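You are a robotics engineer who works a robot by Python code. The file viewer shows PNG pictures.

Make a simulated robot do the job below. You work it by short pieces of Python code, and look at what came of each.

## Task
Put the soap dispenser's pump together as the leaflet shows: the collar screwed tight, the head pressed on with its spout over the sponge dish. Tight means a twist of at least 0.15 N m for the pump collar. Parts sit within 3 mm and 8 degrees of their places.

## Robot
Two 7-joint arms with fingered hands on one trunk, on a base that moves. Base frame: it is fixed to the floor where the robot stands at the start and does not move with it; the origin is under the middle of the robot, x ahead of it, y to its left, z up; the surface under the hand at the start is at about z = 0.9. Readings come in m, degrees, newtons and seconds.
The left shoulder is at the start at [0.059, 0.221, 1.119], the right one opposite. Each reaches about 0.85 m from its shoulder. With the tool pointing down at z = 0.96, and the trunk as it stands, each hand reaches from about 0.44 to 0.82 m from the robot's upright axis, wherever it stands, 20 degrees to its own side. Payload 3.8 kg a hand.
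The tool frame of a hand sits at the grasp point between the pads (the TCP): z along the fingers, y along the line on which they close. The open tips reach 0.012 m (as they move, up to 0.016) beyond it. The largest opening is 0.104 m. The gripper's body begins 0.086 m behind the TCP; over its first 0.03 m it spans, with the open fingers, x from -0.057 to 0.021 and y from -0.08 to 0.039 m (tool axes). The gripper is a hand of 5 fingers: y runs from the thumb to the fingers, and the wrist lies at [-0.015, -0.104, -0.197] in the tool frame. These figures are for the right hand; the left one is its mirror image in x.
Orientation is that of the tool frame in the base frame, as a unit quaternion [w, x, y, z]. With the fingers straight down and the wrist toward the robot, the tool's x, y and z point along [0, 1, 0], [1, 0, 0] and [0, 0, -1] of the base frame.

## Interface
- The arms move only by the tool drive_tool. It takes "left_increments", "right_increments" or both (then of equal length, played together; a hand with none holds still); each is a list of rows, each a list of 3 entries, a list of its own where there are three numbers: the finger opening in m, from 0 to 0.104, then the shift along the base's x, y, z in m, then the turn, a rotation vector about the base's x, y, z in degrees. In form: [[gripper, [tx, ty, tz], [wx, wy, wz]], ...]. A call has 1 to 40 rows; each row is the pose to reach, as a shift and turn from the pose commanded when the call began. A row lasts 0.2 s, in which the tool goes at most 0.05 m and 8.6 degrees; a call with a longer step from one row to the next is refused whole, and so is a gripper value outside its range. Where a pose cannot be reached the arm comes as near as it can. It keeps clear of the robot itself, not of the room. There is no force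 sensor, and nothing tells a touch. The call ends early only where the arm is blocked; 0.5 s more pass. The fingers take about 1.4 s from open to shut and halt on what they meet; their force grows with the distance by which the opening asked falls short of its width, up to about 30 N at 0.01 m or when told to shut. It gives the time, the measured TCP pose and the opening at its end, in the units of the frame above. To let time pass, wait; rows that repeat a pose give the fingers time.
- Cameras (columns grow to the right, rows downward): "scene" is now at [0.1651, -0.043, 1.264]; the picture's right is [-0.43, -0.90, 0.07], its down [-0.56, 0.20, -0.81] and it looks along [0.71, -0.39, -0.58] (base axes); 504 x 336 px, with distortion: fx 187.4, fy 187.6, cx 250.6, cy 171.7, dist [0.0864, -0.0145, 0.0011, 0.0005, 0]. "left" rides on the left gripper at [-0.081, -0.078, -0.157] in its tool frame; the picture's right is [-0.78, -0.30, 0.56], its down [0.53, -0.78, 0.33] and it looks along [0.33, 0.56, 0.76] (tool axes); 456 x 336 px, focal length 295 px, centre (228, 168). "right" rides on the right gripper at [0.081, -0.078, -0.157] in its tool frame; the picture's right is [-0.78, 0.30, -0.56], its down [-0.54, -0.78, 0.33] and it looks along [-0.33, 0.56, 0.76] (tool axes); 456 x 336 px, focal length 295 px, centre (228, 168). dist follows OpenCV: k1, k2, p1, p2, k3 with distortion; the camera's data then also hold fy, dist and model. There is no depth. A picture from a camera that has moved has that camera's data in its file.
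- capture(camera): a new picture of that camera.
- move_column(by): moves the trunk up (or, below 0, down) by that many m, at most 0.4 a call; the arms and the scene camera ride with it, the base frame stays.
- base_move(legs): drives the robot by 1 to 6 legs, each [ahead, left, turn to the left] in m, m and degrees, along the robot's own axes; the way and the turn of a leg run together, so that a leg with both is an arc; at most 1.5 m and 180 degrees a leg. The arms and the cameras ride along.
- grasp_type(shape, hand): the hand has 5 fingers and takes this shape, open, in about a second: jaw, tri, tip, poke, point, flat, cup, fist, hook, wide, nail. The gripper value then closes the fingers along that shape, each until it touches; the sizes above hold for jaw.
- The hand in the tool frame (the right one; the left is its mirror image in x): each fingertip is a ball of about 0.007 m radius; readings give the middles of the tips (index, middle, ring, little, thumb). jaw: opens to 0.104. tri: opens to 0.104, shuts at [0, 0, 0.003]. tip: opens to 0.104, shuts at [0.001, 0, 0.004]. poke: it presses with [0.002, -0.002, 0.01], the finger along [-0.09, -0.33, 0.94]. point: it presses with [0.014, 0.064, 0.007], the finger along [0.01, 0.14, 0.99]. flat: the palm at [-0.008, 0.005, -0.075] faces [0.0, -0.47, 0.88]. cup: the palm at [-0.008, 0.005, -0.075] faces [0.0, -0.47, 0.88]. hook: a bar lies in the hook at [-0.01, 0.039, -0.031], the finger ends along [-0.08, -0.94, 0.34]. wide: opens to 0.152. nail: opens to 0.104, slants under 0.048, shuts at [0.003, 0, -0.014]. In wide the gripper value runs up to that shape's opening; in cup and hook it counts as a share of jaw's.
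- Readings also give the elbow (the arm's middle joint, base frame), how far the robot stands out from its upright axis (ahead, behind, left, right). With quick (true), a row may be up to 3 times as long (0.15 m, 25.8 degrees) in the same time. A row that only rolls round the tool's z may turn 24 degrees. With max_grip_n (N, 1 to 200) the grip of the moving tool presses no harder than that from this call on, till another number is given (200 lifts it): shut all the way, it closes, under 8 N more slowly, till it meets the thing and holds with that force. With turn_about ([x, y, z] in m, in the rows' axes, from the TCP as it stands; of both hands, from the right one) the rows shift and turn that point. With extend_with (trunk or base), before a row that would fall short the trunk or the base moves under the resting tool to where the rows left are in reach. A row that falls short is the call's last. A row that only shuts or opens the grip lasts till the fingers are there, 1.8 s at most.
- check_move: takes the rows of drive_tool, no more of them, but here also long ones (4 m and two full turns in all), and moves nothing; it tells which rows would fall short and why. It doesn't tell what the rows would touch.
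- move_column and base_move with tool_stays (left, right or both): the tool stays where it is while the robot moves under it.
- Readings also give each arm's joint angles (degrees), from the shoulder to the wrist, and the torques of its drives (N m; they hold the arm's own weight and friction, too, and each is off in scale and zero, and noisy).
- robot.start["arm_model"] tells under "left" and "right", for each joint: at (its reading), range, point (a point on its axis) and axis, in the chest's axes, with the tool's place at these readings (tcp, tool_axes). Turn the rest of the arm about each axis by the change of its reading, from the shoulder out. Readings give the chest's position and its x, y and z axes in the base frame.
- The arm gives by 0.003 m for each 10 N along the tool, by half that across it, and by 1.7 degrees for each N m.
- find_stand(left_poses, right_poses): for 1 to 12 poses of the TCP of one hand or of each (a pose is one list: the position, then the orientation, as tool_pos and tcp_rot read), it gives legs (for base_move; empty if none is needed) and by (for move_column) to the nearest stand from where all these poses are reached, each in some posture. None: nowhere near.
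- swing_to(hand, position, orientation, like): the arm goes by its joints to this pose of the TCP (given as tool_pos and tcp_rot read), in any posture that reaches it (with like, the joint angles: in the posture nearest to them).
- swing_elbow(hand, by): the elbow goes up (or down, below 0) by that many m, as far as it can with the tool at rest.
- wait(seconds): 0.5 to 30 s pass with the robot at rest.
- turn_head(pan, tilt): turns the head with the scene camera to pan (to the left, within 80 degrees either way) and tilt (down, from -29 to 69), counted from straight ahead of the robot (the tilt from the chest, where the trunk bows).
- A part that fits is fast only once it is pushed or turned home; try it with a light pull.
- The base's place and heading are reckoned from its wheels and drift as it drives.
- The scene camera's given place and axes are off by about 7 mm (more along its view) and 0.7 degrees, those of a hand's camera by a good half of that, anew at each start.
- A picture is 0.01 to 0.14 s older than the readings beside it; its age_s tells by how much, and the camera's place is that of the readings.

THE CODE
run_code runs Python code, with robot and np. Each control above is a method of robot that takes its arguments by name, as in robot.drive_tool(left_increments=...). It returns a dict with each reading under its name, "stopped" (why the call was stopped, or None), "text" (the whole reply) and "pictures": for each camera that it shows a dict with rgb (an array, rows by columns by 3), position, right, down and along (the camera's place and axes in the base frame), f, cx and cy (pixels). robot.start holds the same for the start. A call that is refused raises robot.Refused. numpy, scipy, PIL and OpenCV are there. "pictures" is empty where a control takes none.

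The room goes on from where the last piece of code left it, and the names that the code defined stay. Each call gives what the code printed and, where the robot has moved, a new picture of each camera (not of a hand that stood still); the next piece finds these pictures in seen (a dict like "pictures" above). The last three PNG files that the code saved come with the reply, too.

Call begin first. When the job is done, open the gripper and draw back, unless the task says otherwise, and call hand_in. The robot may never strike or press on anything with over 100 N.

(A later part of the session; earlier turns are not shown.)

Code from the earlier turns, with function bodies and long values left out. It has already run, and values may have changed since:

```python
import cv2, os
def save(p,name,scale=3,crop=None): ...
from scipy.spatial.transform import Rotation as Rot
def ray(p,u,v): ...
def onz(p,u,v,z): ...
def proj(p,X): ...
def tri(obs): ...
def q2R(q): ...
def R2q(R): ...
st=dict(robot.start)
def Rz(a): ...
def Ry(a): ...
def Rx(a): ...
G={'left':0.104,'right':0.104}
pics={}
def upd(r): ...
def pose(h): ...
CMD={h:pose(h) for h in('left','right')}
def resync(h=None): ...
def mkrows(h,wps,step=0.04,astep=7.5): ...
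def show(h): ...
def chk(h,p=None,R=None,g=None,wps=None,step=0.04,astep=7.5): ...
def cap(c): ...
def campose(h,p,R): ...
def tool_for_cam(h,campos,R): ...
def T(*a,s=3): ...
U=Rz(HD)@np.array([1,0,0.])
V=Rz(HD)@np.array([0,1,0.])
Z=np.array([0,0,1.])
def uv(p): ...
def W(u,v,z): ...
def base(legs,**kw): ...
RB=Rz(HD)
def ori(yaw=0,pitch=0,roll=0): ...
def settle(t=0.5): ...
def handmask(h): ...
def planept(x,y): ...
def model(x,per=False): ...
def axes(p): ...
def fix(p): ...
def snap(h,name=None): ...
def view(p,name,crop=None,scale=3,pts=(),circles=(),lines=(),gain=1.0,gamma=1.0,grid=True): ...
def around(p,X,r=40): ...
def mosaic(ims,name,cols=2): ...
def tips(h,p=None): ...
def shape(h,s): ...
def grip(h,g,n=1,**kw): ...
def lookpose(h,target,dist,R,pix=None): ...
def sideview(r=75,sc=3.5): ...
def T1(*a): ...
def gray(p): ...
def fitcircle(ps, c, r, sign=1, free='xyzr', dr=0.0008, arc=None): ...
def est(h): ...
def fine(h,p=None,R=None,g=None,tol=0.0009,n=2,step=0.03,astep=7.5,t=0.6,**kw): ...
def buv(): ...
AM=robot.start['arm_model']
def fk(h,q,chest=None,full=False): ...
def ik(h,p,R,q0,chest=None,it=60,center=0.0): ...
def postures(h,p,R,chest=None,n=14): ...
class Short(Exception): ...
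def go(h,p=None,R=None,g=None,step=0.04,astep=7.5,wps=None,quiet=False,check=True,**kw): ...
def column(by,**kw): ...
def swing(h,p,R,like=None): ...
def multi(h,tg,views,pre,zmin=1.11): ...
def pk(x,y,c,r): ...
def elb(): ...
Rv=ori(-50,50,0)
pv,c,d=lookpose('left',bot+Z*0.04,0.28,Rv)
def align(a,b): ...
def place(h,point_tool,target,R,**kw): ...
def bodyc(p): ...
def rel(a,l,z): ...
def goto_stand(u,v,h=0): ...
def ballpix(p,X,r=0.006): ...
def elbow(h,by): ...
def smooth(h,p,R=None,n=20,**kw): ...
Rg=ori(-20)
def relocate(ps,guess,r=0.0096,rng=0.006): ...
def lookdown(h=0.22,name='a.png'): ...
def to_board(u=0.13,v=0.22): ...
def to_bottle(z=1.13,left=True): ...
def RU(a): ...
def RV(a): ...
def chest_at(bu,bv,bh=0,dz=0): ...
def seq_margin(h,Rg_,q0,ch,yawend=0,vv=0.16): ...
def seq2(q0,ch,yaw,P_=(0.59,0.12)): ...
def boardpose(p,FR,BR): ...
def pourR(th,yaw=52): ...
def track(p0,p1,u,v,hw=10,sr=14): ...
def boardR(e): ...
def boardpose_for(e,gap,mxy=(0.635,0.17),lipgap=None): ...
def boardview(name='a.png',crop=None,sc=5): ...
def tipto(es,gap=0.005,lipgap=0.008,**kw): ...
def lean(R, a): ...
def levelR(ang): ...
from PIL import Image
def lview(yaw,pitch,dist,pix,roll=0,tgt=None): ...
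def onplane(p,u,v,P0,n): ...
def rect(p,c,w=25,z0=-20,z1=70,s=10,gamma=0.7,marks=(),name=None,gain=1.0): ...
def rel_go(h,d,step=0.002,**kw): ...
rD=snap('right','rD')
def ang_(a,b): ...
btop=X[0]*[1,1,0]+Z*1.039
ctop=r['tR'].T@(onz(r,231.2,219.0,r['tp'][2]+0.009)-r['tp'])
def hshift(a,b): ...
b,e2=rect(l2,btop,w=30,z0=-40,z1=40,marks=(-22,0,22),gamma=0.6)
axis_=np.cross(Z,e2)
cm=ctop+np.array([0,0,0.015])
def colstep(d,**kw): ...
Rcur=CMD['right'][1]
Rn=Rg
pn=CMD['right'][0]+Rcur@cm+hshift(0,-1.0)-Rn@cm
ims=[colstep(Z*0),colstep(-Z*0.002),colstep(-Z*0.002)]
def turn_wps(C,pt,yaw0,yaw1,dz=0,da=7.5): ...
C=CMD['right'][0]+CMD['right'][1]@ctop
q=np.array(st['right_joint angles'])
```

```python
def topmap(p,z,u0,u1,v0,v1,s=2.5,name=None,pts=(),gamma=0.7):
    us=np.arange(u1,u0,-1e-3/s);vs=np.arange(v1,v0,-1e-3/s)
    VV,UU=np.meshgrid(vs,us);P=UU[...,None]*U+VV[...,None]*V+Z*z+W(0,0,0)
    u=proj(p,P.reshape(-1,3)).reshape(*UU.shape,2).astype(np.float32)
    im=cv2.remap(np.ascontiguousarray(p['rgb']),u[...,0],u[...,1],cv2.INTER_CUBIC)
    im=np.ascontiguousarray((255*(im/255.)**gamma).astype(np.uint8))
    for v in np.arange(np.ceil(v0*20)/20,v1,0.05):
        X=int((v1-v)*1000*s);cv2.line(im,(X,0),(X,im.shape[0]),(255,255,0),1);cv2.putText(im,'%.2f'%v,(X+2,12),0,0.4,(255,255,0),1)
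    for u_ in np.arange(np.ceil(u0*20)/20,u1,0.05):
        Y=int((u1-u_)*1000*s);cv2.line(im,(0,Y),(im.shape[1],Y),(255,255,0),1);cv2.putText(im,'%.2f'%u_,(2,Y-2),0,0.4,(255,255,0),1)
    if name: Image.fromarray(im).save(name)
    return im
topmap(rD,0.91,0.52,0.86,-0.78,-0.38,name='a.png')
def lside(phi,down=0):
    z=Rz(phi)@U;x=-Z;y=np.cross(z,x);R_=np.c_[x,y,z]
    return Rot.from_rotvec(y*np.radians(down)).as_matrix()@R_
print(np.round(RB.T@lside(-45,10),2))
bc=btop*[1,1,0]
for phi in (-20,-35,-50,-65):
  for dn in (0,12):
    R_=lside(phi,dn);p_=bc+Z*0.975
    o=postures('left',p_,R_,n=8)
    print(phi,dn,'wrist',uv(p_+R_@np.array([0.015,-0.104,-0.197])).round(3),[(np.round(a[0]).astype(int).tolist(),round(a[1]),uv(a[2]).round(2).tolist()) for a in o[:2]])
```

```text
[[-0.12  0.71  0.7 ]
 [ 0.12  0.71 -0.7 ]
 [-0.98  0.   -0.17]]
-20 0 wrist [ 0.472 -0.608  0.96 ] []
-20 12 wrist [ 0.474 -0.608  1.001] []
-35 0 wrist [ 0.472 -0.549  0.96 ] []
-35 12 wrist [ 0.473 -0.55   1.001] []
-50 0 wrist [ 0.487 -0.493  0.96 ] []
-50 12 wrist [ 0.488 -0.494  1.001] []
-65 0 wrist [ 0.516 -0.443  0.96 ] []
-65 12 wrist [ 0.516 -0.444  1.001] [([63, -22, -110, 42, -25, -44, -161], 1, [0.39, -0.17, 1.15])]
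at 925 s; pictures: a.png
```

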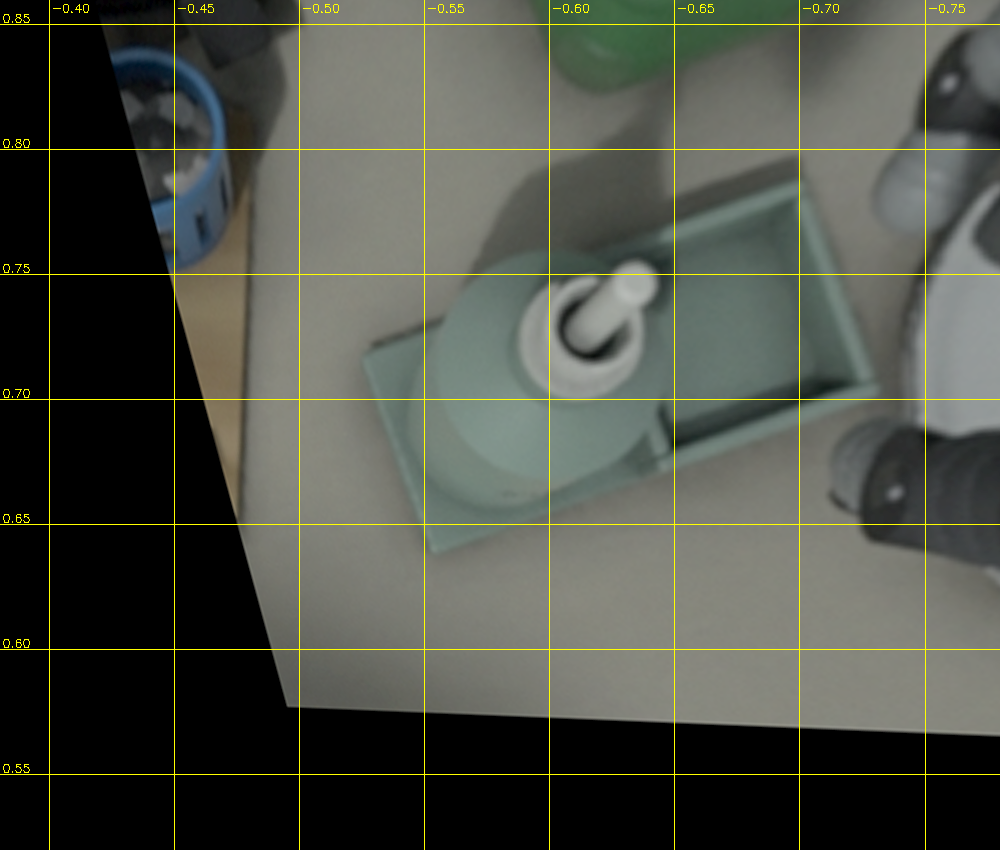

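```python
print(AM['left']['range'],st['left_joint angles'])
for phi in (-65,-75,-85,-95):
  for dn in (10,20,30):
    R_=lside(phi,dn);p_=bc+Z*0.968
    o=postures('left',p_,R_,n=10)
    cam=uv(p_+R_@np.array([-0.081,-0.078,-0.157]))
    print(phi,dn,'cam',cam.round(3),[(np.round(a[0]).astype(int).tolist(),round(a[1]),uv(a[2]).round(2).tolist()) for a in o[:2]])
lJ=pics['lJ'];rect(lJ,btop,w=60,z0=-150,z1=40,s=4,name='a.png');
```

```text
[[-66.0, 170.0], [-23.0, 147.0], [-147.0, 147.0], [2.0, 144.0], [-164.0, 164.0], [-115.0, 115.0], [-172.0, 172.0]] [52.7, 4.2, -82.1, 99.4, -31.9, -70.1, 79.2]
-65 10 cam [ 0.563 -0.483  1.075] [([59, -23, -105, 37, -34, -42, -158], 0, [0.38, -0.18, 1.13])]
-65 20 cam [ 0.572 -0.502  1.098] []
-65 30 cam [ 0.582 -0.524  1.117] []
-75 10 cam [ 0.581 -0.462  1.075] [([60, -18, -105, 39, -45, -31, -150], 5, [0.39, -0.16, 1.13])]
-75 20 cam [ 0.587 -0.482  1.098] [([74, -20, -122, 47, -12, -34, -162], 3, [0.42, -0.16, 1.18]), ([37, -22, -50, 47, -37, -18, 131], 1, [0.33, -0.17, 1.08])]
-75 30 cam [ 0.593 -0.505  1.117] [([46, -19, -63, 49, -16, -31, 124], 4, [0.36, -0.16, 1.1])]
-85 10 cam [ 0.603 -0.444  1.075] [([56, -16, -89, 35, -84, -16, -130], 7, [0.39, -0.15, 1.12]), ([49, -18, -72, 35, -105, -10, -128], 5, [0.37, -0.16, 1.1])]
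-85 20 cam [ 0.605 -0.465  1.098] [([73, -17, -120, 44, -30, -21, -150], 6, [0.42, -0.15, 1.18]), ([43, -19, -54, 44, 1, -10, 101], 4, [0.36, -0.16, 1.09])]
-85 30 cam [ 0.607 -0.489  1.117] [([50, -16, -65, 47, 5, -22, 105], 7, [0.38, -0.15, 1.11]), ([85, -23, -135, 47, 0, -20, -162], 0, [0.42, -0.17, 1.23])]
-95 10 cam [ 0.628 -0.43   1.075] []
-95 20 cam [ 0.626 -0.451  1.098] [([64, -16, -97, 34, 55, 6, 95], 7, [0.41, -0.15, 1.15]), ([51, -18, -60, 34, 100, -9, 10], 5, [0.38, -0.16, 1.11])]
-95 30 cam [ 0.624 -0.475  1.117] [([60, -15, -79, 39, -130, 12, -103], 8, [0.4, -0.14, 1.14]), ([58, -15, -75, 39, 50, -13, 72], 8, [0.4, -0.15, 1.13])]
at 925 s; pictures: a.png
```

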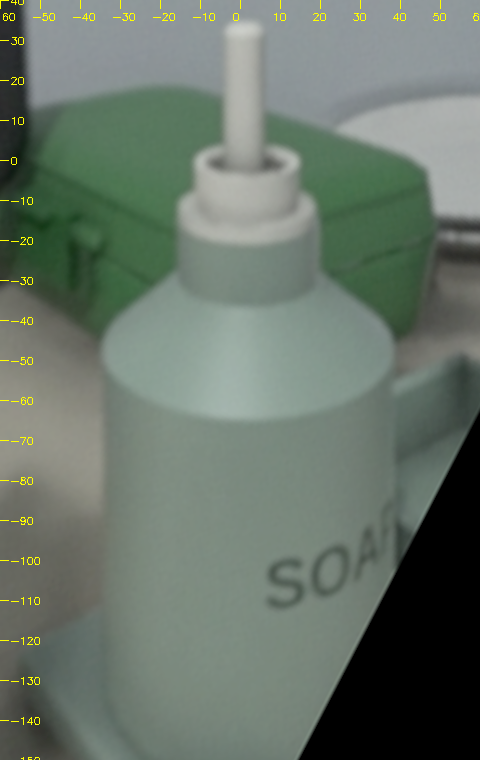

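```python
cp_,cR_=np.array(st['chest position']),np.array(st['chest axes']).T
bx,by,bh_=st['robot x, y, heading'];print(buv(),st['stands out'])
def chest_turn(dh,du=0,dv=0):
    o=np.array([bx,by,0]);return (o+Rz(dh)@(cp_-o)+U*du+V*dv,Rz(dh)@cR_)
for dh in (0,-10,-18):
  ch=chest_turn(dh)
  for phi,dn in ((-60,15),(-70,15),(-80,15),(-80,25)):
    R_=lside(phi,dn);p_=bc+Z*0.968
    o=postures('left',p_,R_,chest=ch,n=8)
    print(dh,phi,dn,[(np.round(a[0]).astype(int).tolist(),round(a[1])) for a in o[:3]])
  for y in (50,0,-50):
    o=ik('right',C,ori(y),np.array(st['right_joint angles']),ch);print('   R',y,np.round(o[0]),round(o[1],4),round(o[2]),uv(o[3]))
for phi,dn in ((-75,12),(-80,20),(-85,25)):
    R_=lside(phi,dn);p_=bc+Z*0.968
    print(phi,dn,robot.find_stand(left_poses=[list(p_)+R2q(R_)],right_poses=[list(C)+R2q(ori(y)) for y in (40,0,-40)]).get('text'))
```

```text
[  0.147   -0.2607 -18.5   ] [0.604, 0.388, 0.352, 0.542]
0 -60 15 []
0 -70 15 [([67, -20, -115, 43, -21, -39, -161], 3)]
0 -80 15 [([68, -17, -113, 43, -35, -27, -151], 6)]
0 -80 25 [([43, -19, -58, 48, -14, -21, 117], 4), ([80, -20, -128, 48, -5, -27, -163], 3)]
   R 50 [ 65.  62. -58.  81.  99. -65. -38.] 0.0 50 [ 0.3164 -0.7281  1.2198]
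   R 0 [ 62.  66. -60. 101.  59. -64.  35.] 0.0 43 [ 0.296  -0.7399  1.222 ]
   R -50 [ 65.  52. -61.  98.  38. -97.  85.] 0.0 18 [ 0.3503 -0.6984  1.2021]
-10 -60 15 [([71, -13, -117, 54, -9, -59, -162], 10), ([32, -18, -49, 54, -63, -38, 161], 5)]
-10 -70 15 [([74, -8, -119, 58, -14, -49, -158], 14), ([28, -17, -39, 58, -57, -22, 145], 6)]
-10 -80 15 [([74, -4, -119, 58, -25, -38, -151], 19), ([29, -15, -36, 58, -25, -12, 111], 8)]
-10 -80 25 [([37, -9, -49, 62, -16, -27, 113], 14), ([86, -8, -130, 62, -3, -37, -159], 13)]
   R 50 [ 71.  43. -61.  69.  95. -69. -43.] 0.0 46 [ 0.3133 -0.6998  1.2107]
   R 0 [ 67.  49. -62.  91.  57. -66.  29.] 0.0 49 [ 0.2877 -0.7169  1.203 ]
   R -50 [ 69.  36. -64.  87.  34. -95.  80.] 0.0 20 [ 0.335  -0.6725  1.1937]
-18 -60 15 [([75, -4, -119, 64, -5, -66, -159], 13), ([26, -12, -41, 64, -64, -40, 156], 11)]
-18 -70 15 [([77, 2, -121, 68, -12, -56, -156], 16), ([23, -12, -32, 68, -54, -24, 138], 11)]
-18 -80 15 [([78, 6, -121, 68, -22, -45, -151], 21), ([24, -9, -31, 68, -25, -16, 110], 14)]
-18 -80 25 [([31, -3, -41, 72, -17, -31, 111], 20), ([89, 2, -131, 72, -3, -43, -158], 14)]
   R 50 [ 75.  28. -63.  56.  94. -71. -48.] 0.0 44 [ 0.3114 -0.6684  1.2155]
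   R 0 [ 70.  36. -64.  82.  56. -66.  24.] 0.0 49 [ 0.2798 -0.6931  1.1983]
   R -50 [ 72.  24. -66.  78.  32. -92.  76.] 0.0 23 [ 0.3217 -0.6479  1.1958]
-75 12 legs: [[0.075, 0.0, 0.0]]
by: -0.1
-80 20 legs: []
by: -0.2
-85 25 legs: [[0.075, -0.075, 0.0]]
by: 0.0
at 925 s; pictures: scene
```

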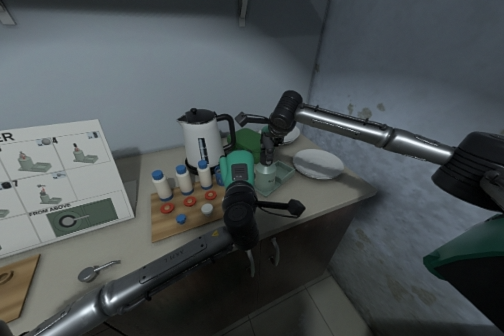

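```python
smooth('left',pv+V*0.06-U*0.035,Rv,n=10,quiet=True);settle(0.6)
l0=snap('left');r0=snap('right')
C=CMD['right'][0]+CMD['right'][1]@ctop+Z*0.0005
go('right',wps=turn_wps(C,ctop,-20,-55,da=4),quiet=True);settle(0.6)
l1=snap('left');r=snap('right');print(uv(r['tp']+r['tR']@ctop-btop)*1000,st['right_joint torques'],st['right_fingertips'])
a=rect(l0,btop,w=60,z0=-150,z1=45,s=4,gamma=0.6)[0];b=rect(l1,btop,w=60,z0=-150,z1=45,s=4,gamma=0.6)[0];mosaic([a,b],'a.png')
upd(robot.turn_head(pan=0,tilt=69));s=snap('scene','sdown');view(s,'b.png',scale=2,gamma=0.45)
```

```text
[ 2.1854 -1.4319  9.8385] [10.89, 2.4, 5.65, 0.9, -0.68, -0.1, 0.07] [[0.0094, 0.0241, 0.0039], [-0.0091, 0.0236, 0.0046], [-0.0248, -0.0042, -0.0659], [-0.037, -0.0051, -0.0706], [0.0002, -0.0298, 0.0038]]
at 932 s; pictures: scene, right, left, a.png, b.png
```

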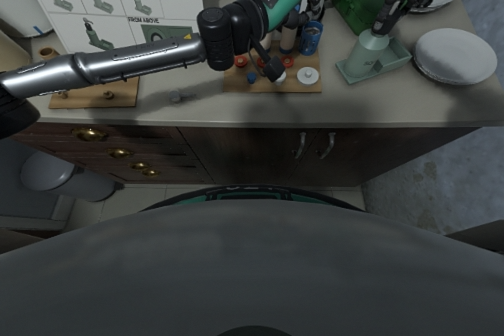

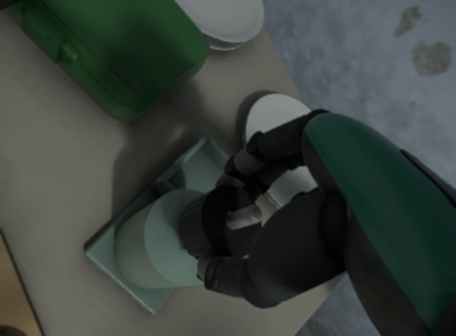

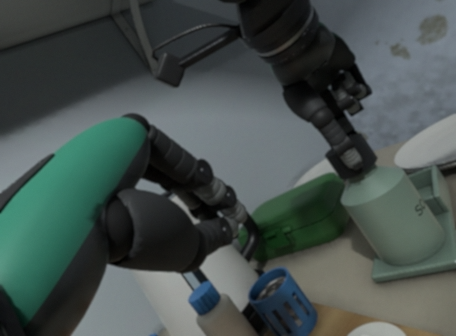

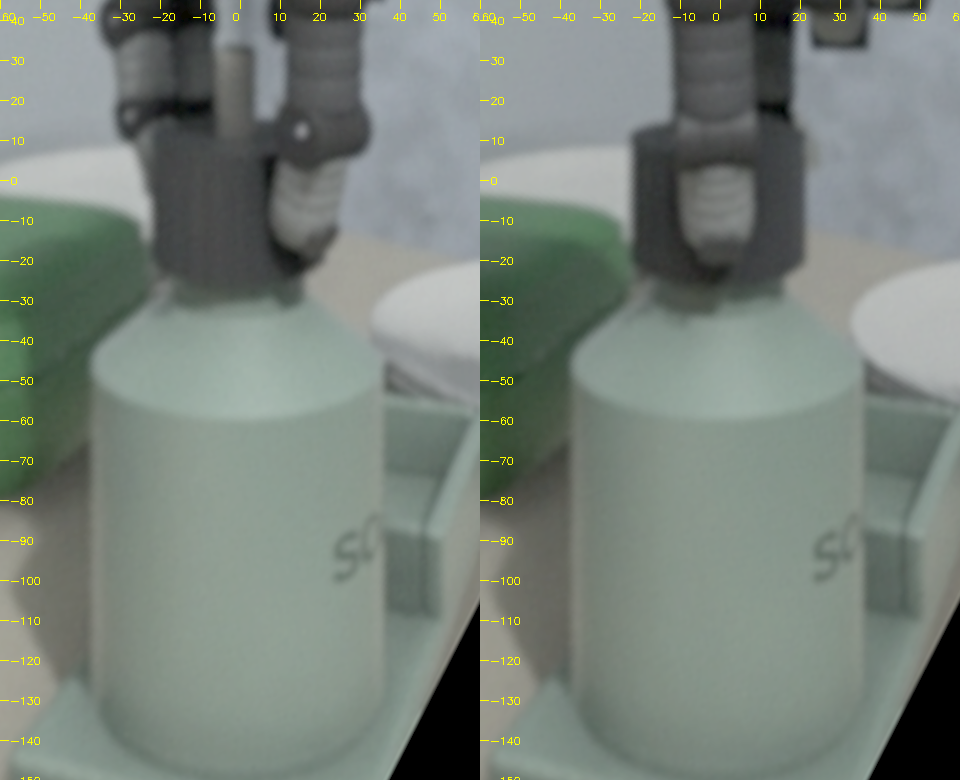

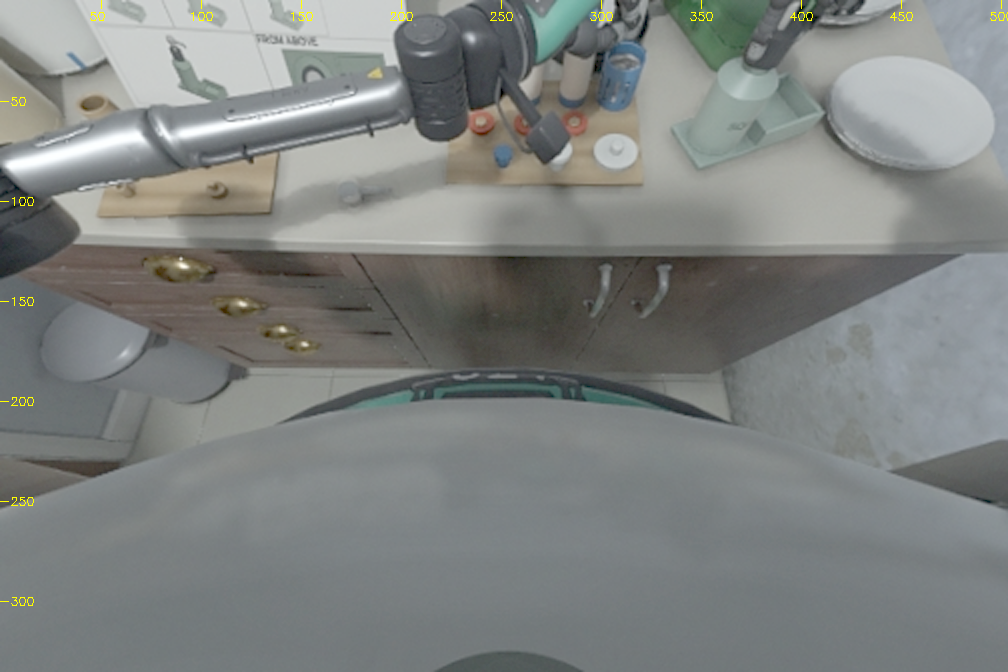

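```python
upd(robot.turn_head(pan=-25,tilt=38))
AX=btop*[1,1,0]+U*0.0018-V*0.0014
cax=np.array([0.001,-0.0026,0.0]);YW=-55
def rewind(y1,z,g=0.062):
    global YW
    grip('right',g,2)
    C0=CMD['right'][0]+CMD['right'][1]@cax
    C1=AX+Z*z+ori(y1)@np.array([0,-0.0015,0])
    n=int(np.ceil(abs(y1-YW)/7.5));w=[]
    for i in range(1,n+1):
        R_=ori(YW+(y1-YW)*i/n);w.append((C0+(C1-C0)*i/n-R_@cax,R_,None))
    go('right',wps=w,quiet=True);YW=y1
    return fine('right',AX+Z*z-ori(y1)@cax,ori(y1),n=1)
r=rewind(50,1.038);elb()
l=snap('left','free1')
rect(l,btop,w=40,z0=-45,z1=45,s=9,gamma=0.55,name='a.png',marks=(-22,0,22))
view(r,'b.png',(160,150,300,310),5,gamma=0.5,pts=list(tips('right')))
```

```text
right grip 0.0636 [[0.0087, 0.0377, 0.0037], [-0.008, 0.0382, 0.0042], [-0.0249, -0.0069, -0.0559], [-0.0366, -0.0072, -0.0616], [-0.0009, -0.0393, 0.0021]] None
right t 940.4 at [ 0.6974 -0.5771  1.0392] err [0.  0.2 1.2] [0.3 0.3 0. ] grip 0.0639 q [61.5, 60.3, -54.8, 80.9, 96.6, -65.9, -38.4]
right elbow [ 0.3192 -0.7249  1.2097] shelf dist 0.274
at 940 s; pictures: scene, right, a.png, b.png
```

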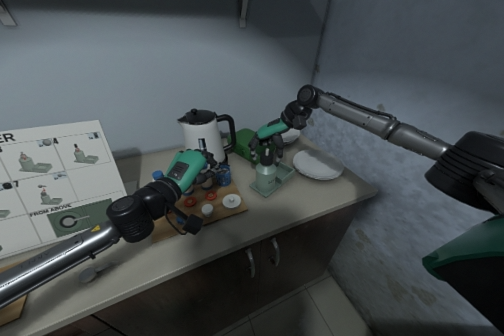

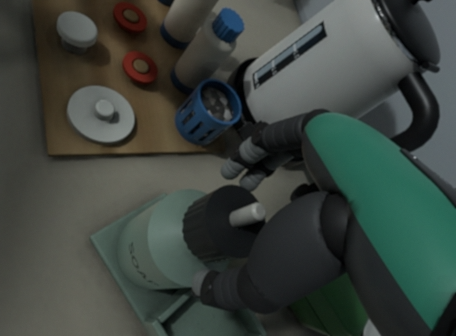

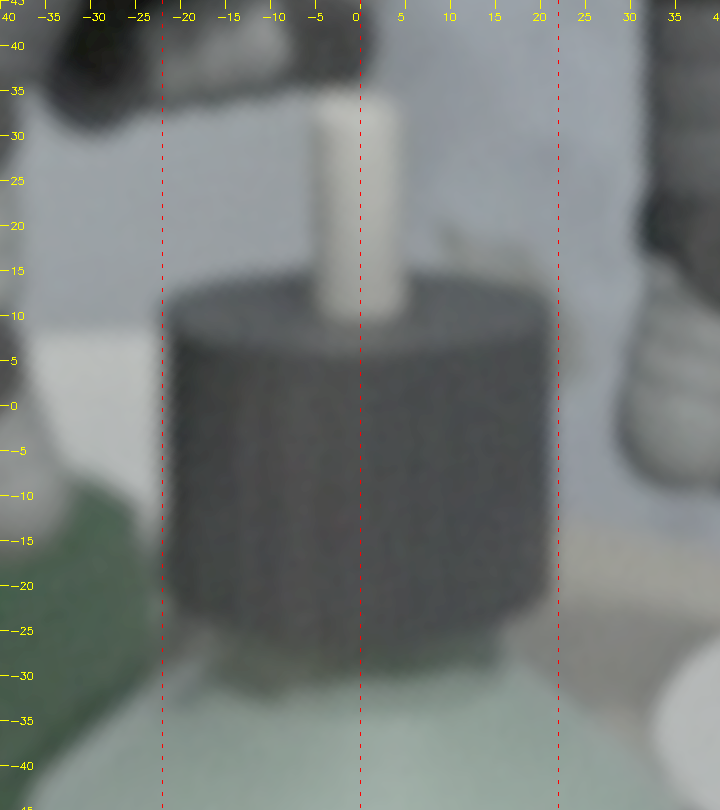

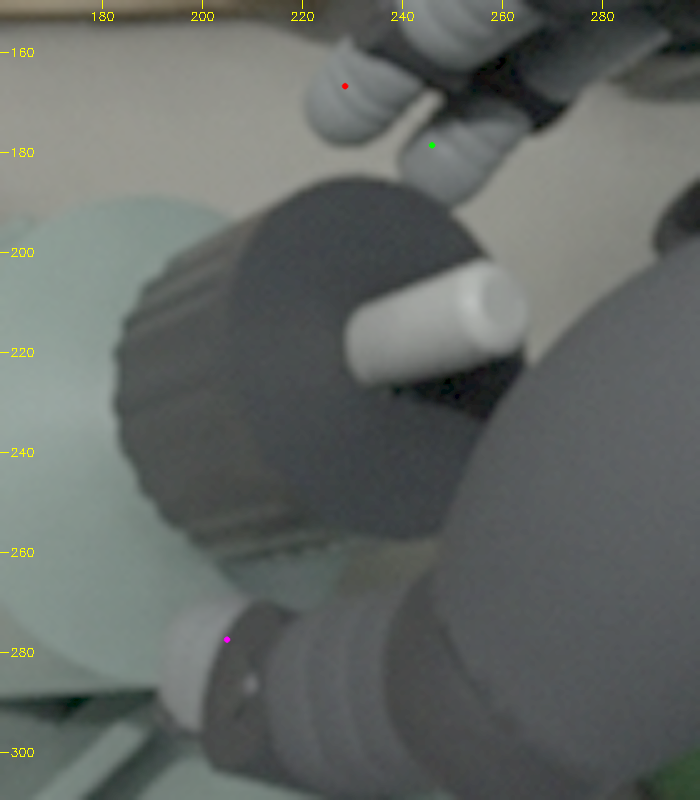

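```python
ct=btop[2]+0.0105
c1,rr,qq_=fitcircle([r],onz(r,235.5,220.5,ct),0.0218,1,'xy');c2=onz(r,257.5,210.7,btop[2]+0.0335)
print(uv(c1-btop)*1000,qq_,uv(c2-btop)*1000,r['tR'].T@(c1-r['tp']))
view(r,'b.png',(160,150,300,310),5,gamma=0.5,circles=[(c1,0.0218),(c1,0.005),(c2,0.0045)])
```

```text
[ 5.267  -1.0268 10.5   ] 0.387 [ 2.901  -1.8702 33.5   ] [-0.0015 -0.0003 -0.0103]
at 940 s; pictures: b.png
```

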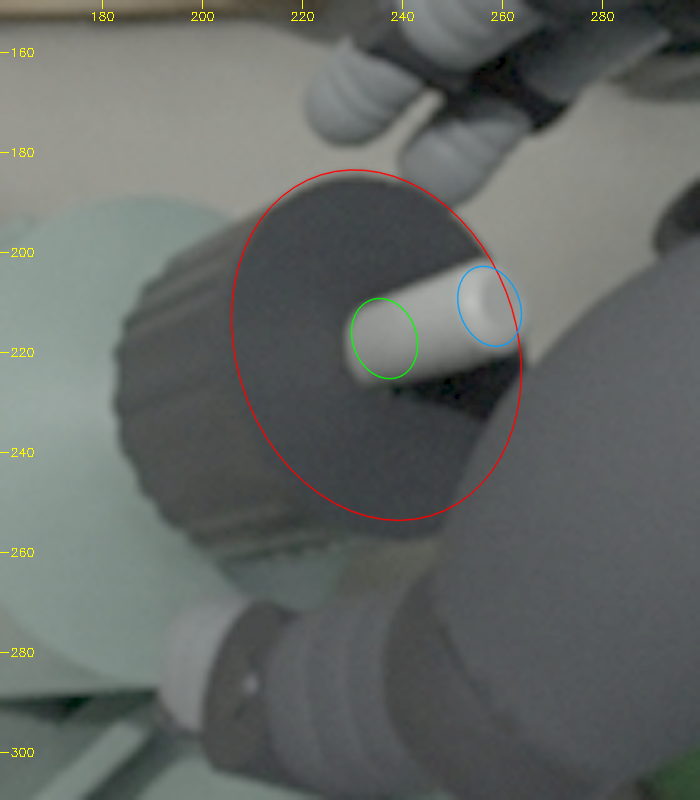

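```python
AX50=onz(r,235.5,220.6,ct)*[1,1,0];print(uv(AX50-btop*[1,1,0])*1000)
def AXy(y): return AX+(AX50-AX)*np.clip((y+30)/80,0,1)
def rewind(y1,z,g=0.062):
    global YW
    if G['right']!=g: grip('right',g,2)
    C0=CMD['right'][0]+CMD['right'][1]@cax
    C1=AXy(y1)+Z*z+ori(y1)@np.array([0,-0.001,0])
    n=int(np.ceil(abs(y1-YW)/7.5));w=[]
    for i in range(1,n+1):
        R_=ori(YW+(y1-YW)*i/n);w.append((C0+(C1-C0)*i/n-R_@cax,R_,None))
    if w: go('right',wps=w,quiet=True)
    YW=y1
    return fine('right',AXy(y1)+Z*z-ori(y1)@cax,ori(y1),n=1)
lref=snap('left')
def bottle_shift(l):
    return [np.round(np.array(track(lref,l,u,v)[:2],float)-[u,v],1).tolist() for u,v in ((377,277),(420,208))]
LOG=[]
def screw(y1,z0,pitch=0.004,stepdeg=15,da=3.75):
    global YW
    y0=YW;ims=[]
    while YW>y1+0.1:
        yn=max(y1,YW-stepdeg);n=int(np.ceil((YW-yn)/da));w=[]
        for i in range(1,n+1):
            y=YW+(yn-YW)*i/n;w.append((AXy(y)+Z*(z0-pitch*(y0-y)/360)-ori(y)@cax,ori(y),None))
        go('right',wps=w,quiet=True);YW=yn;settle(0.5)
        tp,tR,r=est('right');l=snap('left')
        ft=np.array(st['right_fingertips']);er=np.degrees(Rot.from_matrix(tR@ori(yn).T).as_rotvec())
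        print(yn,'z',round((tp[2]-w[-1][0][2])*1000,1),'yawerr',er[2].round(2),'tau',st['right_joint torques'],'tipx',(ft[[0,1,4],0]*1000).round(1),'g',st['right_grip_width'])
        LOG.append((yn,r,l,st['right_joint torques']))
    return r,l
r=rewind(50,1.038)
grip('right',0.0,1,max_grip_n=10);settle(0.6)
r,l=screw(-55,1.0372)
a=rect(lref,btop,w=60,z0=-150,z1=45,s=4,gamma=0.6)[0];b=rect(l,btop,w=60,z0=-150,z1=45,s=4,gamma=0.6)[0];mosaic([a,b],'a.png')
mosaic([view(x[1],None,(170,170,280,280),3,gamma=0.45,grid=False) for x in LOG[-7:]],'b.png',cols=4)
```

```text
[ 3.767  -2.9107  0.    ]
right t 941.5 at [ 0.6994 -0.5783  1.0384] err [0.1 0.5 0.4] [0.2 0.3 0. ] grip 0.0639 q [61.8, 59.7, -54.8, 79.8, 96.5, -66.2, -38.9]
right grip 0.0346 [[0.0088, 0.0236, 0.0034], [-0.0091, 0.0219, 0.0044], [-0.0254, -0.0068, -0.0615], [-0.0356, -0.0075, -0.0667], [0.0004, -0.0298, 0.003]] None
35 z 0.9 yawerr 0.23 tau [10.79, 5.25, 6.06, 0.28, -0.22, 0.42, 0.05] tipx [ 8.8 -9.1 -1.2] g 0.0346
20 z 0.4 yawerr 0.12 tau [10.93, 3.92, 5.85, 0.78, 0.14, 0.5, 0.09] tipx [ 8.8 -9.1 -1.2] g 0.0346
5 z 0.5 yawerr 0.17 tau [10.69, 4.11, 6.62, 0.66, -0.54, 0.81, 0.08] tipx [ 7.6 -8.7 -0.4] g 0.0346
-10 z -0.2 yawerr 0.09 tau [10.8, 3.78, 5.98, 0.62, -0.75, 0.62, 0.09] tipx [ 7.5 -9.  -1.2] g 0.0352
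-25 z 0.5 yawerr -0.09 tau [10.86, 3.21, 5.57, 1.06, -0.8, 0.4, 0.13] tipx [ 7.5 -9.4 -1.2] g 0.0352
-40 z 0.6 yawerr 0.2 tau [11.1, 3.23, 5.43, 1.2, -0.91, 0.21, 0.11] tipx [ 7.5 -8.7 -1.2] g 0.0352
-55 z 0.8 yawerr 0.25 tau [11.73, 2.42, 5.55, 1.29, -0.96, 0.19, 0.18] tipx [ 8.3 -8.7 -1.2] g 0.0347
at 957 s; pictures: scene, right, a.png, b.png
```

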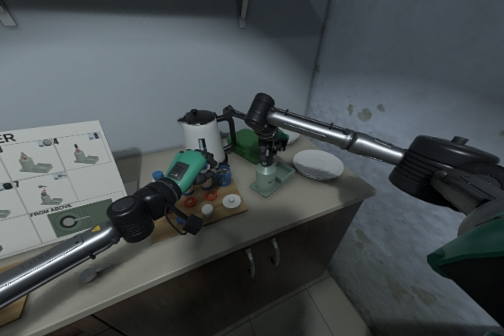

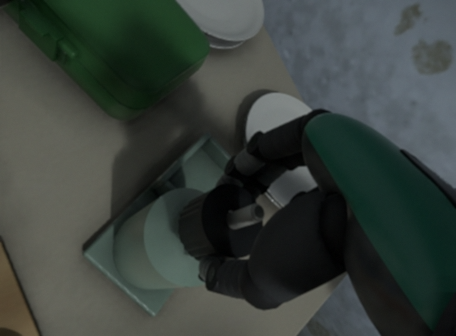

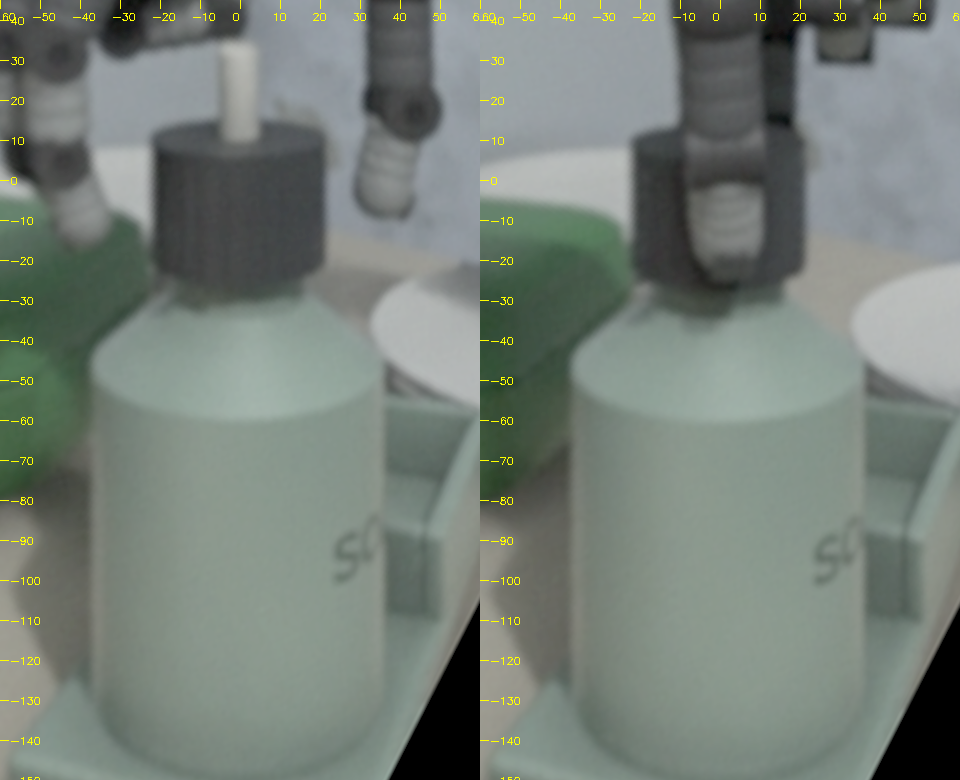

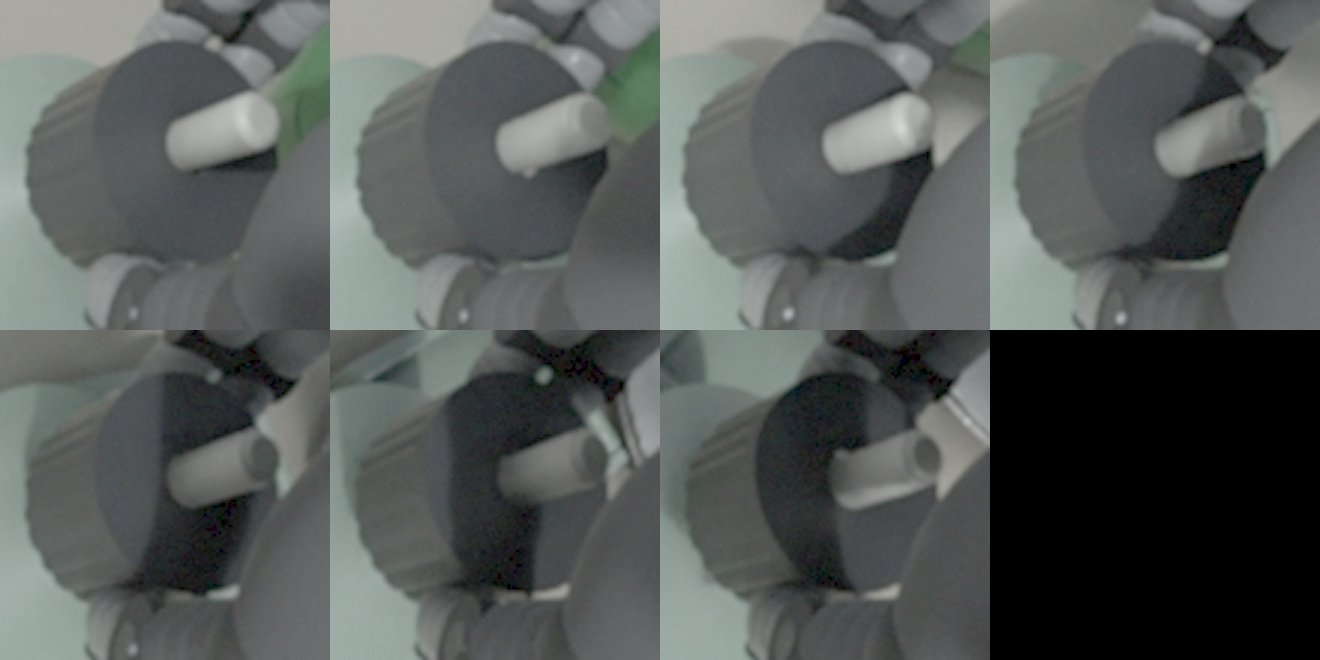

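```python
def bottle_shift(l):
    o=[track(lref,l,u,v) for u,v in ((377,275),(420,208))]
    return [np.array([9,9]) if x is None else x for x in o]
def screw(y1,z0,pitch=0.004,stepdeg=15,da=3.75,tmax=0.26):
    global YW
    y0=YW
    while YW>y1+0.1:
        yn=max(y1,YW-stepdeg);n=int(np.ceil((YW-yn)/da));w=[]
        for i in range(1,n+1):
            y=YW+(yn-YW)*i/n;w.append((AXy(y)+Z*(z0-pitch*(y0-y)/360)-ori(y)@cax,ori(y),None))
        go('right',wps=w,quiet=True);YW=yn;settle(0.5)
        tp,tR,r=est('right');l=snap('left');bs=bottle_shift(l)
        ft=np.array(st['right_fingertips']);er=np.degrees(Rot.from_matrix(tR@ori(yn).T).as_rotvec())
        print(yn,'z',round((tp[2]-w[-1][0][2])*1000,1),'yawerr',er[2].round(2),'tau',st['right_joint torques'],'tipx',(ft[[0,1,4],0]*1000).round(1),'g',st['right_grip_width'],'bottle',bs[0],bs[1])
        LOG.append((yn,r,l,st['right_joint torques']))
        if st['right_joint torques'][6]>tmax or max(np.abs(b).max() for b in bs)>1.5: print('STOP');break
    return r,l
FREE=[lref]
def collar_h(l):
    im,_=rect(l,btop,w=20,z0=-5,z1=25,s=10,gamma=1.0)
    g=im.astype(float).mean(2)[:,280:330].mean(1);d=np.diff(np.convolve(g,np.ones(5)/5,'same'))[20:-20]
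    i=np.argmin(d);return 25-(i+21)/10
r=rewind(50,1.037);FREE.append(snap('left'));print([collar_h(x) for x in FREE])
grip('right',0.0,1,max_grip_n=10);settle(0.6)
r,l=screw(-55,1.0362)
mosaic([rect(x,btop,w=30,z0=-40,z1=40,s=7,gamma=0.55)[0] for x in FREE[-2:]+[l]],'a.png',cols=3)
```

```text
right grip 0.0631 [[0.0091, 0.0386, 0.0043], [-0.0093, 0.0384, 0.0039], [-0.0253, -0.007, -0.0566], [-0.0355, -0.0079, -0.0619], [0.0002, -0.0389, 0.0028]] None
right t 963.6 at [ 0.6993 -0.5795  1.0383] err [-0.1 -0.7  1.3] [-0.2 -0.1 -0.2] grip 0.0632 q [63.0, 60.7, -56.7, 80.7, 97.2, -64.9, -38.7]
[np.float64(14.7), np.float64(13.5)]
right grip 0.0361 [[0.009, 0.0251, 0.0037], [-0.0088, 0.0226, 0.0038], [-0.0248, -0.0074, -0.0581], [-0.0364, -0.0081, -0.0643], [0.0003, -0.03, 0.0034]] None
35 z 0.7 yawerr -0.07 tau [10.12, 2.93, 5.57, 1.21, 0.89, 0.46, 0.22] tipx [ 9.5 -8.9  0.3] g 0.0366 bottle [0.08 0.04] [-0.    0.05]
20 z 1.1 yawerr -0.18 tau [10.28, 1.4, 5.57, 2.07, 0.97, 0.81, 0.28] tipx [ 9.5 -9.6  0.1] g 0.0365 bottle [-0.04  0.11] [-0.22  0.22]
STOP
at 969 s; pictures: scene, right, a.png
```

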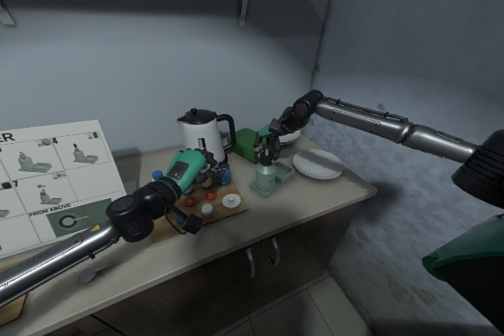

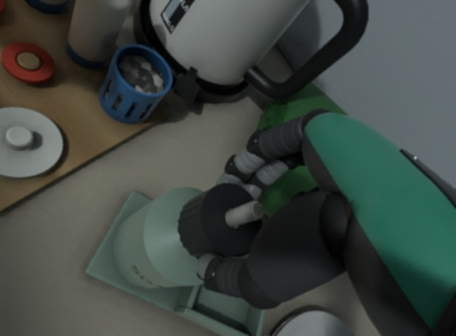

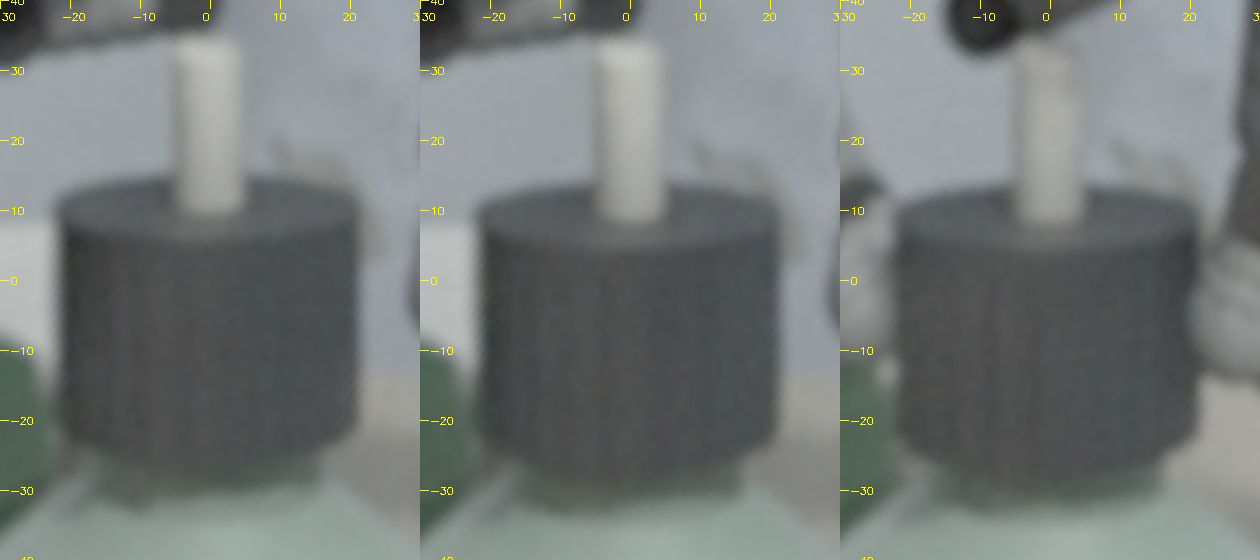

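```python
q=np.array(st['right_joint angles']);P_,R_,pts_,axs_=fk('right',q,full=True)
print('axis7 in tool',R_.T@axs_[6],'point',R_.T@(pts_[6]-P_))
held20=(np.array(st['right_joint torques']),q)
r=rewind(50,1.037)
n0=len(LOG);screw(-55,1.0365,stepdeg=7.5,tmax=9);BASE={x[0]:np.array(x[3]) for x in LOG[n0:]}
```

```text
axis7 in tool [0.     0.6018 0.7986] point [-0.015  -0.0714 -0.1533]
right grip 0.0626 [[0.0089, 0.0374, 0.0044], [-0.0095, 0.0381, 0.0041], [-0.0248, -0.0061, -0.0565], [-0.0356, -0.0074, -0.0636], [0.0005, -0.0385, 0.0027]] None
right t 974.7 at [ 0.7005 -0.5793  1.0368] err [ 1.1 -0.5 -0.2] [-0.1  0.1  0.3] grip 0.0626 q [63.3, 60.3, -57.2, 79.8, 97.6, -65.0, -39.5]
42.5 z -0.2 yawerr 0.39 tau [11.85, 4.26, 5.82, 0.48, 0.36, 0.59, 0.1] tipx [ 8.9 -9.5  0.5] g 0.0626 bottle [-0.07  0.08] [-0.04  0.12]
35.0 z 1.0 yawerr 0.24 tau [11.12, 3.97, 6.1, 0.69, 0.25, 0.64, 0.05] tipx [ 8.9 -9.5  0.5] g 0.0626 bottle [-0.12  0.04] [-0.08  0.18]
27.5 z 0.1 yawerr 0.18 tau [11.33, 4.11, 6.79, 0.72, 0.04, 0.66, 0.05] tipx [ 8.9 -9.5  0.5] g 0.0626 bottle [-0.12  0.  ] [-0.02  0.1 ]
20.0 z 0.6 yawerr 0.27 tau [10.97, 3.61, 6.22, 0.26, -0.07, 0.74, 0.11] tipx [ 8.9 -9.5  0.5] g 0.0626 bottle [-0.13  0.03] [-0.06  0.1 ]
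12.5 z 1.1 yawerr 0.23 tau [10.97, 3.52, 6.18, 0.66, -0.28, 0.69, 0.06] tipx [ 8.9 -9.5  0.5] g 0.0626 bottle [-0.08  0.02] [-0.01  0.08]
5.0 z 1.4 yawerr 0.33 tau [10.46, 4.14, 6.41, 0.57, -0.45, 0.63, 0.03] tipx [ 8.9 -9.5  0.5] g 0.0626 bottle [-0.08  0.03] [0.01 0.08]
-2.5 z 0.9 yawerr 0.16 tau [11.03, 3.12, 6.41, 0.24, -0.56, 0.56, 0.08] tipx [ 8.9 -9.5  0.5] g 0.0626 bottle [-0.01 -0.02] [0.06 0.02]
-10.0 z 1.0 yawerr 0.28 tau [10.88, 3.15, 5.78, 0.62, -0.71, 0.47, 0.03] tipx [ 8.9 -9.5  0.5] g 0.0626 bottle [-0.07  0.08] [-0.01  0.12]
-17.5 z 0.6 yawerr 0.23 tau [10.75, 2.88, 6.24, 0.42, -0.81, 0.38, 0.07] tipx [ 8.9 -9.5  0.5] g 0.0626 bottle [0.12 0.06] [-0.03  0.13]
-25.0 z -0.5 yawerr -0.06 tau [11.44, 2.76, 5.86, 0.6, -0.91, 0.36, 0.01] tipx [ 8.9 -9.5  0.5] g 0.0626 bottle [-0.01  0.09] [0.   0.09]
-32.5 z -0.2 yawerr 0.01 tau [11.77, 3.35, 6.05, 0.91, -0.96, 0.18, 0.07] tipx [ 8.9 -9.5  0.5] g 0.0626 bottle [0.11 0.06] [-0.06  0.13]
-40.0 z -1.2 yawerr 0.04 tau [11.11, 2.48, 5.73, 0.75, -1.07, 0.2, 0.02] tipx [ 8.9 -9.5  0.5] g 0.0626 bottle [-0.09  0.09] [-0.01  0.11]
-47.5 z -0.6 yawerr -0.05 tau [12.1, 1.92, 5.51, 1.02, -1.08, 0.0, 0.01] tipx [ 8.9 -9.5  0.5] g 0.0626 bottle [-0.15  0.01] [-0.03  0.05]
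-55 z -0.2 yawerr -0.04 tau [12.02, 2.19, 5.81, 1.38, -1.05, -0.02, 0.04] tipx [ 8.9 -9.5  0.5] g 0.0626 bottle [-0.08  0.01] [0.05 0.04]
at 993 s; pictures: scene, right
```

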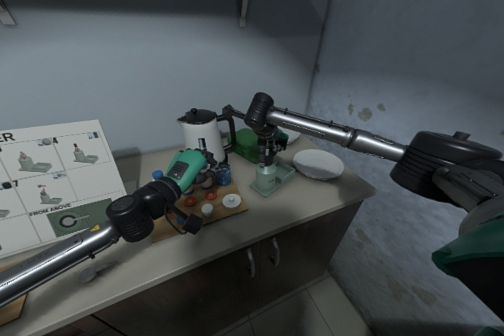

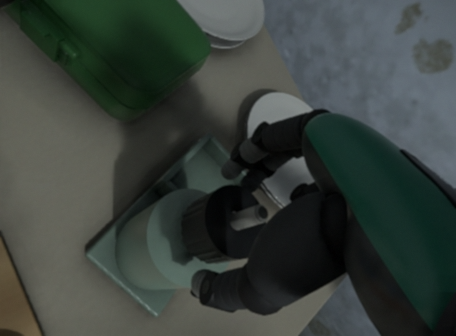

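```python
ys=np.array(sorted(BASE));TB=np.array([BASE[y] for y in ys])
PF=[np.polyfit(ys,TB[:,j],3 if j in(4,5) else (1 if j==6 else 2)) for j in range(7)]
print('resid',np.round([np.std(TB[:,j]-np.polyval(PF[j],ys)) for j in range(7)],3))
def wrench(y,tau=None,q=None):
    q=np.array(st['right_joint angles']) if q is None else q;tau=np.array(st['right_joint torques']) if tau is None else tau
    P_,R_,pts_,axs_=fk('right',q,full=True);c=P_+R_@(cax+[0,0,0.004])
    J=np.c_[np.cross(axs_,c-pts_),axs_]
    d=tau-np.array([np.polyval(p,y) for p in PF]);sg=np.array([.35,.35,.35,.3,.05,.05,.03])
    pr=np.array([20,20,20,0.08,0.08,2.])
    A=np.vstack([J/sg[:,None],np.diag(1/pr)]);b=np.r_[d/sg,np.zeros(6)]
    w=np.linalg.lstsq(A,b,rcond=None)[0];cov=np.linalg.inv(A.T@A)
    return w,np.sqrt(np.diag(cov))
w,s_=wrench(20,*held20);print('held20: force by hand (uvz)',uv(w[:3]).round(1),'twist cw',-w[5].round(3),'sd',s_.round(2))
def screw(y1,z0,pitch=0.004,stepdeg=15,da=3.75,tmax=0.12):
    global YW
    y0=YW
    while YW>y1+0.1:
        yn=max(y1,YW-stepdeg);n=int(np.ceil((YW-yn)/da));w=[]
        for i in range(1,n+1):
            y=YW+(yn-YW)*i/n;w.append((AXy(y)+Z*(z0-pitch*(y0-y)/360)-ori(y)@cax,ori(y),None))
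        go('right',wps=w,quiet=True);YW=yn;settle(0.5)
        tp,tR,r=est('right');l=snap('left');bs=bottle_shift(l);wr,_=wrench(yn)
        ft=np.array(st['right_fingertips']);er=np.degrees(Rot.from_matrix(tR@ori(yn).T).as_rotvec())
        print(yn,'F',uv(wr[:3]).round(1),'twist',-wr[5].round(2),'yawerr',er[2].round(2),'tipx',(ft[[0,1,4],0]*1000).round(1),'g',st['right_grip_width'],'bottle',bs[0],bs[1])
        LOG.append((yn,r,l,st['right_joint torques']))
        if -wr[5]>tmax or max(np.abs(b).max() for b in bs)>1.5: print('STOP');break
    return r,l
r=rewind(50,1.037);FREE.append(snap('left'));print([collar_h(x) for x in FREE])
grip('right',0.0,1,max_grip_n=10);settle(0.6)
r,l=screw(-55,1.0362)
```

```text
resid [0.265 0.29  0.241 0.159 0.021 0.033 0.025]
held20: force by hand (uvz) [-1.5  4.6 -0.6] twist cw -0.006 sd [0.54 0.37 0.6  0.07 0.08 0.06]
right t 996.8 at [ 0.6999 -0.5792  1.0369] err [ 0.5 -0.4 -0.1] [0. 0. 0.] grip 0.0626 q [63.5, 60.6, -57.3, 80.1, 97.8, -65.0, -39.1]
[np.float64(14.7), np.float64(13.5), np.float64(13.2)]
right grip 0.0372 [[0.0086, 0.0245, 0.0038], [-0.0093, 0.023, 0.0045], [-0.0255, -0.0064, -0.0572], [-0.0361, -0.0082, -0.0641], [0.0001, -0.0289, 0.0033]] None
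35 F [0.4 0.4 0.3] twist -0.0 yawerr 0.25 tipx [ 9.2 -9.2 -1.4] g 0.0352 bottle [0.03 0.09] [0.06 0.06]
20 F [0.2 2.2 0.2] twist -0.04 yawerr 0.21 tipx [ 8.6 -8.4  0.7] g 0.0349 bottle [-0.09  0.26] [-0.4   0.47]
5 F [ 2.4  3.  -1.3] twist 0.15 yawerr 0.09 tipx [ 8.6 -8.4  0.7] g 0.0349 bottle [-0.19  0.26] [-0.46  0.47]
STOP
at 1004 s; pictures: scene, right
```

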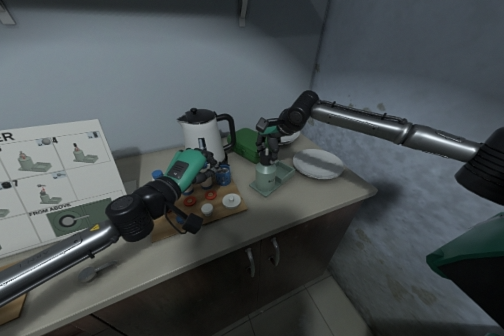

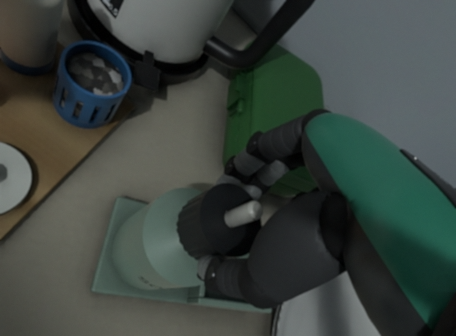

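```python
r,l=screw(-17.5,1.0357,stepdeg=7.5,tmax=0.22)
```

```text
-2.5 F [ 3.4  2.6 -2.4] twist 0.01 yawerr 0.33 tipx [ 8.6 -8.4  0.7] g 0.0349 bottle [-0.07  0.24] [-0.76  0.41]
-10.0 F [ 2.5  2.2 -0.8] twist 0.04 yawerr 0.04 tipx [ 8.6 -8.4  0.7] g 0.0349 bottle [-0.01  0.22] [-0.8   0.26]
-17.5 F [ 2.   2.8 -0.6] twist 0.01 yawerr 0.28 tipx [ 8.6 -8.4  0.7] g 0.0349 bottle [-0.1   0.31] [-0.88  0.29]
at 1008 s; pictures: scene, right
```

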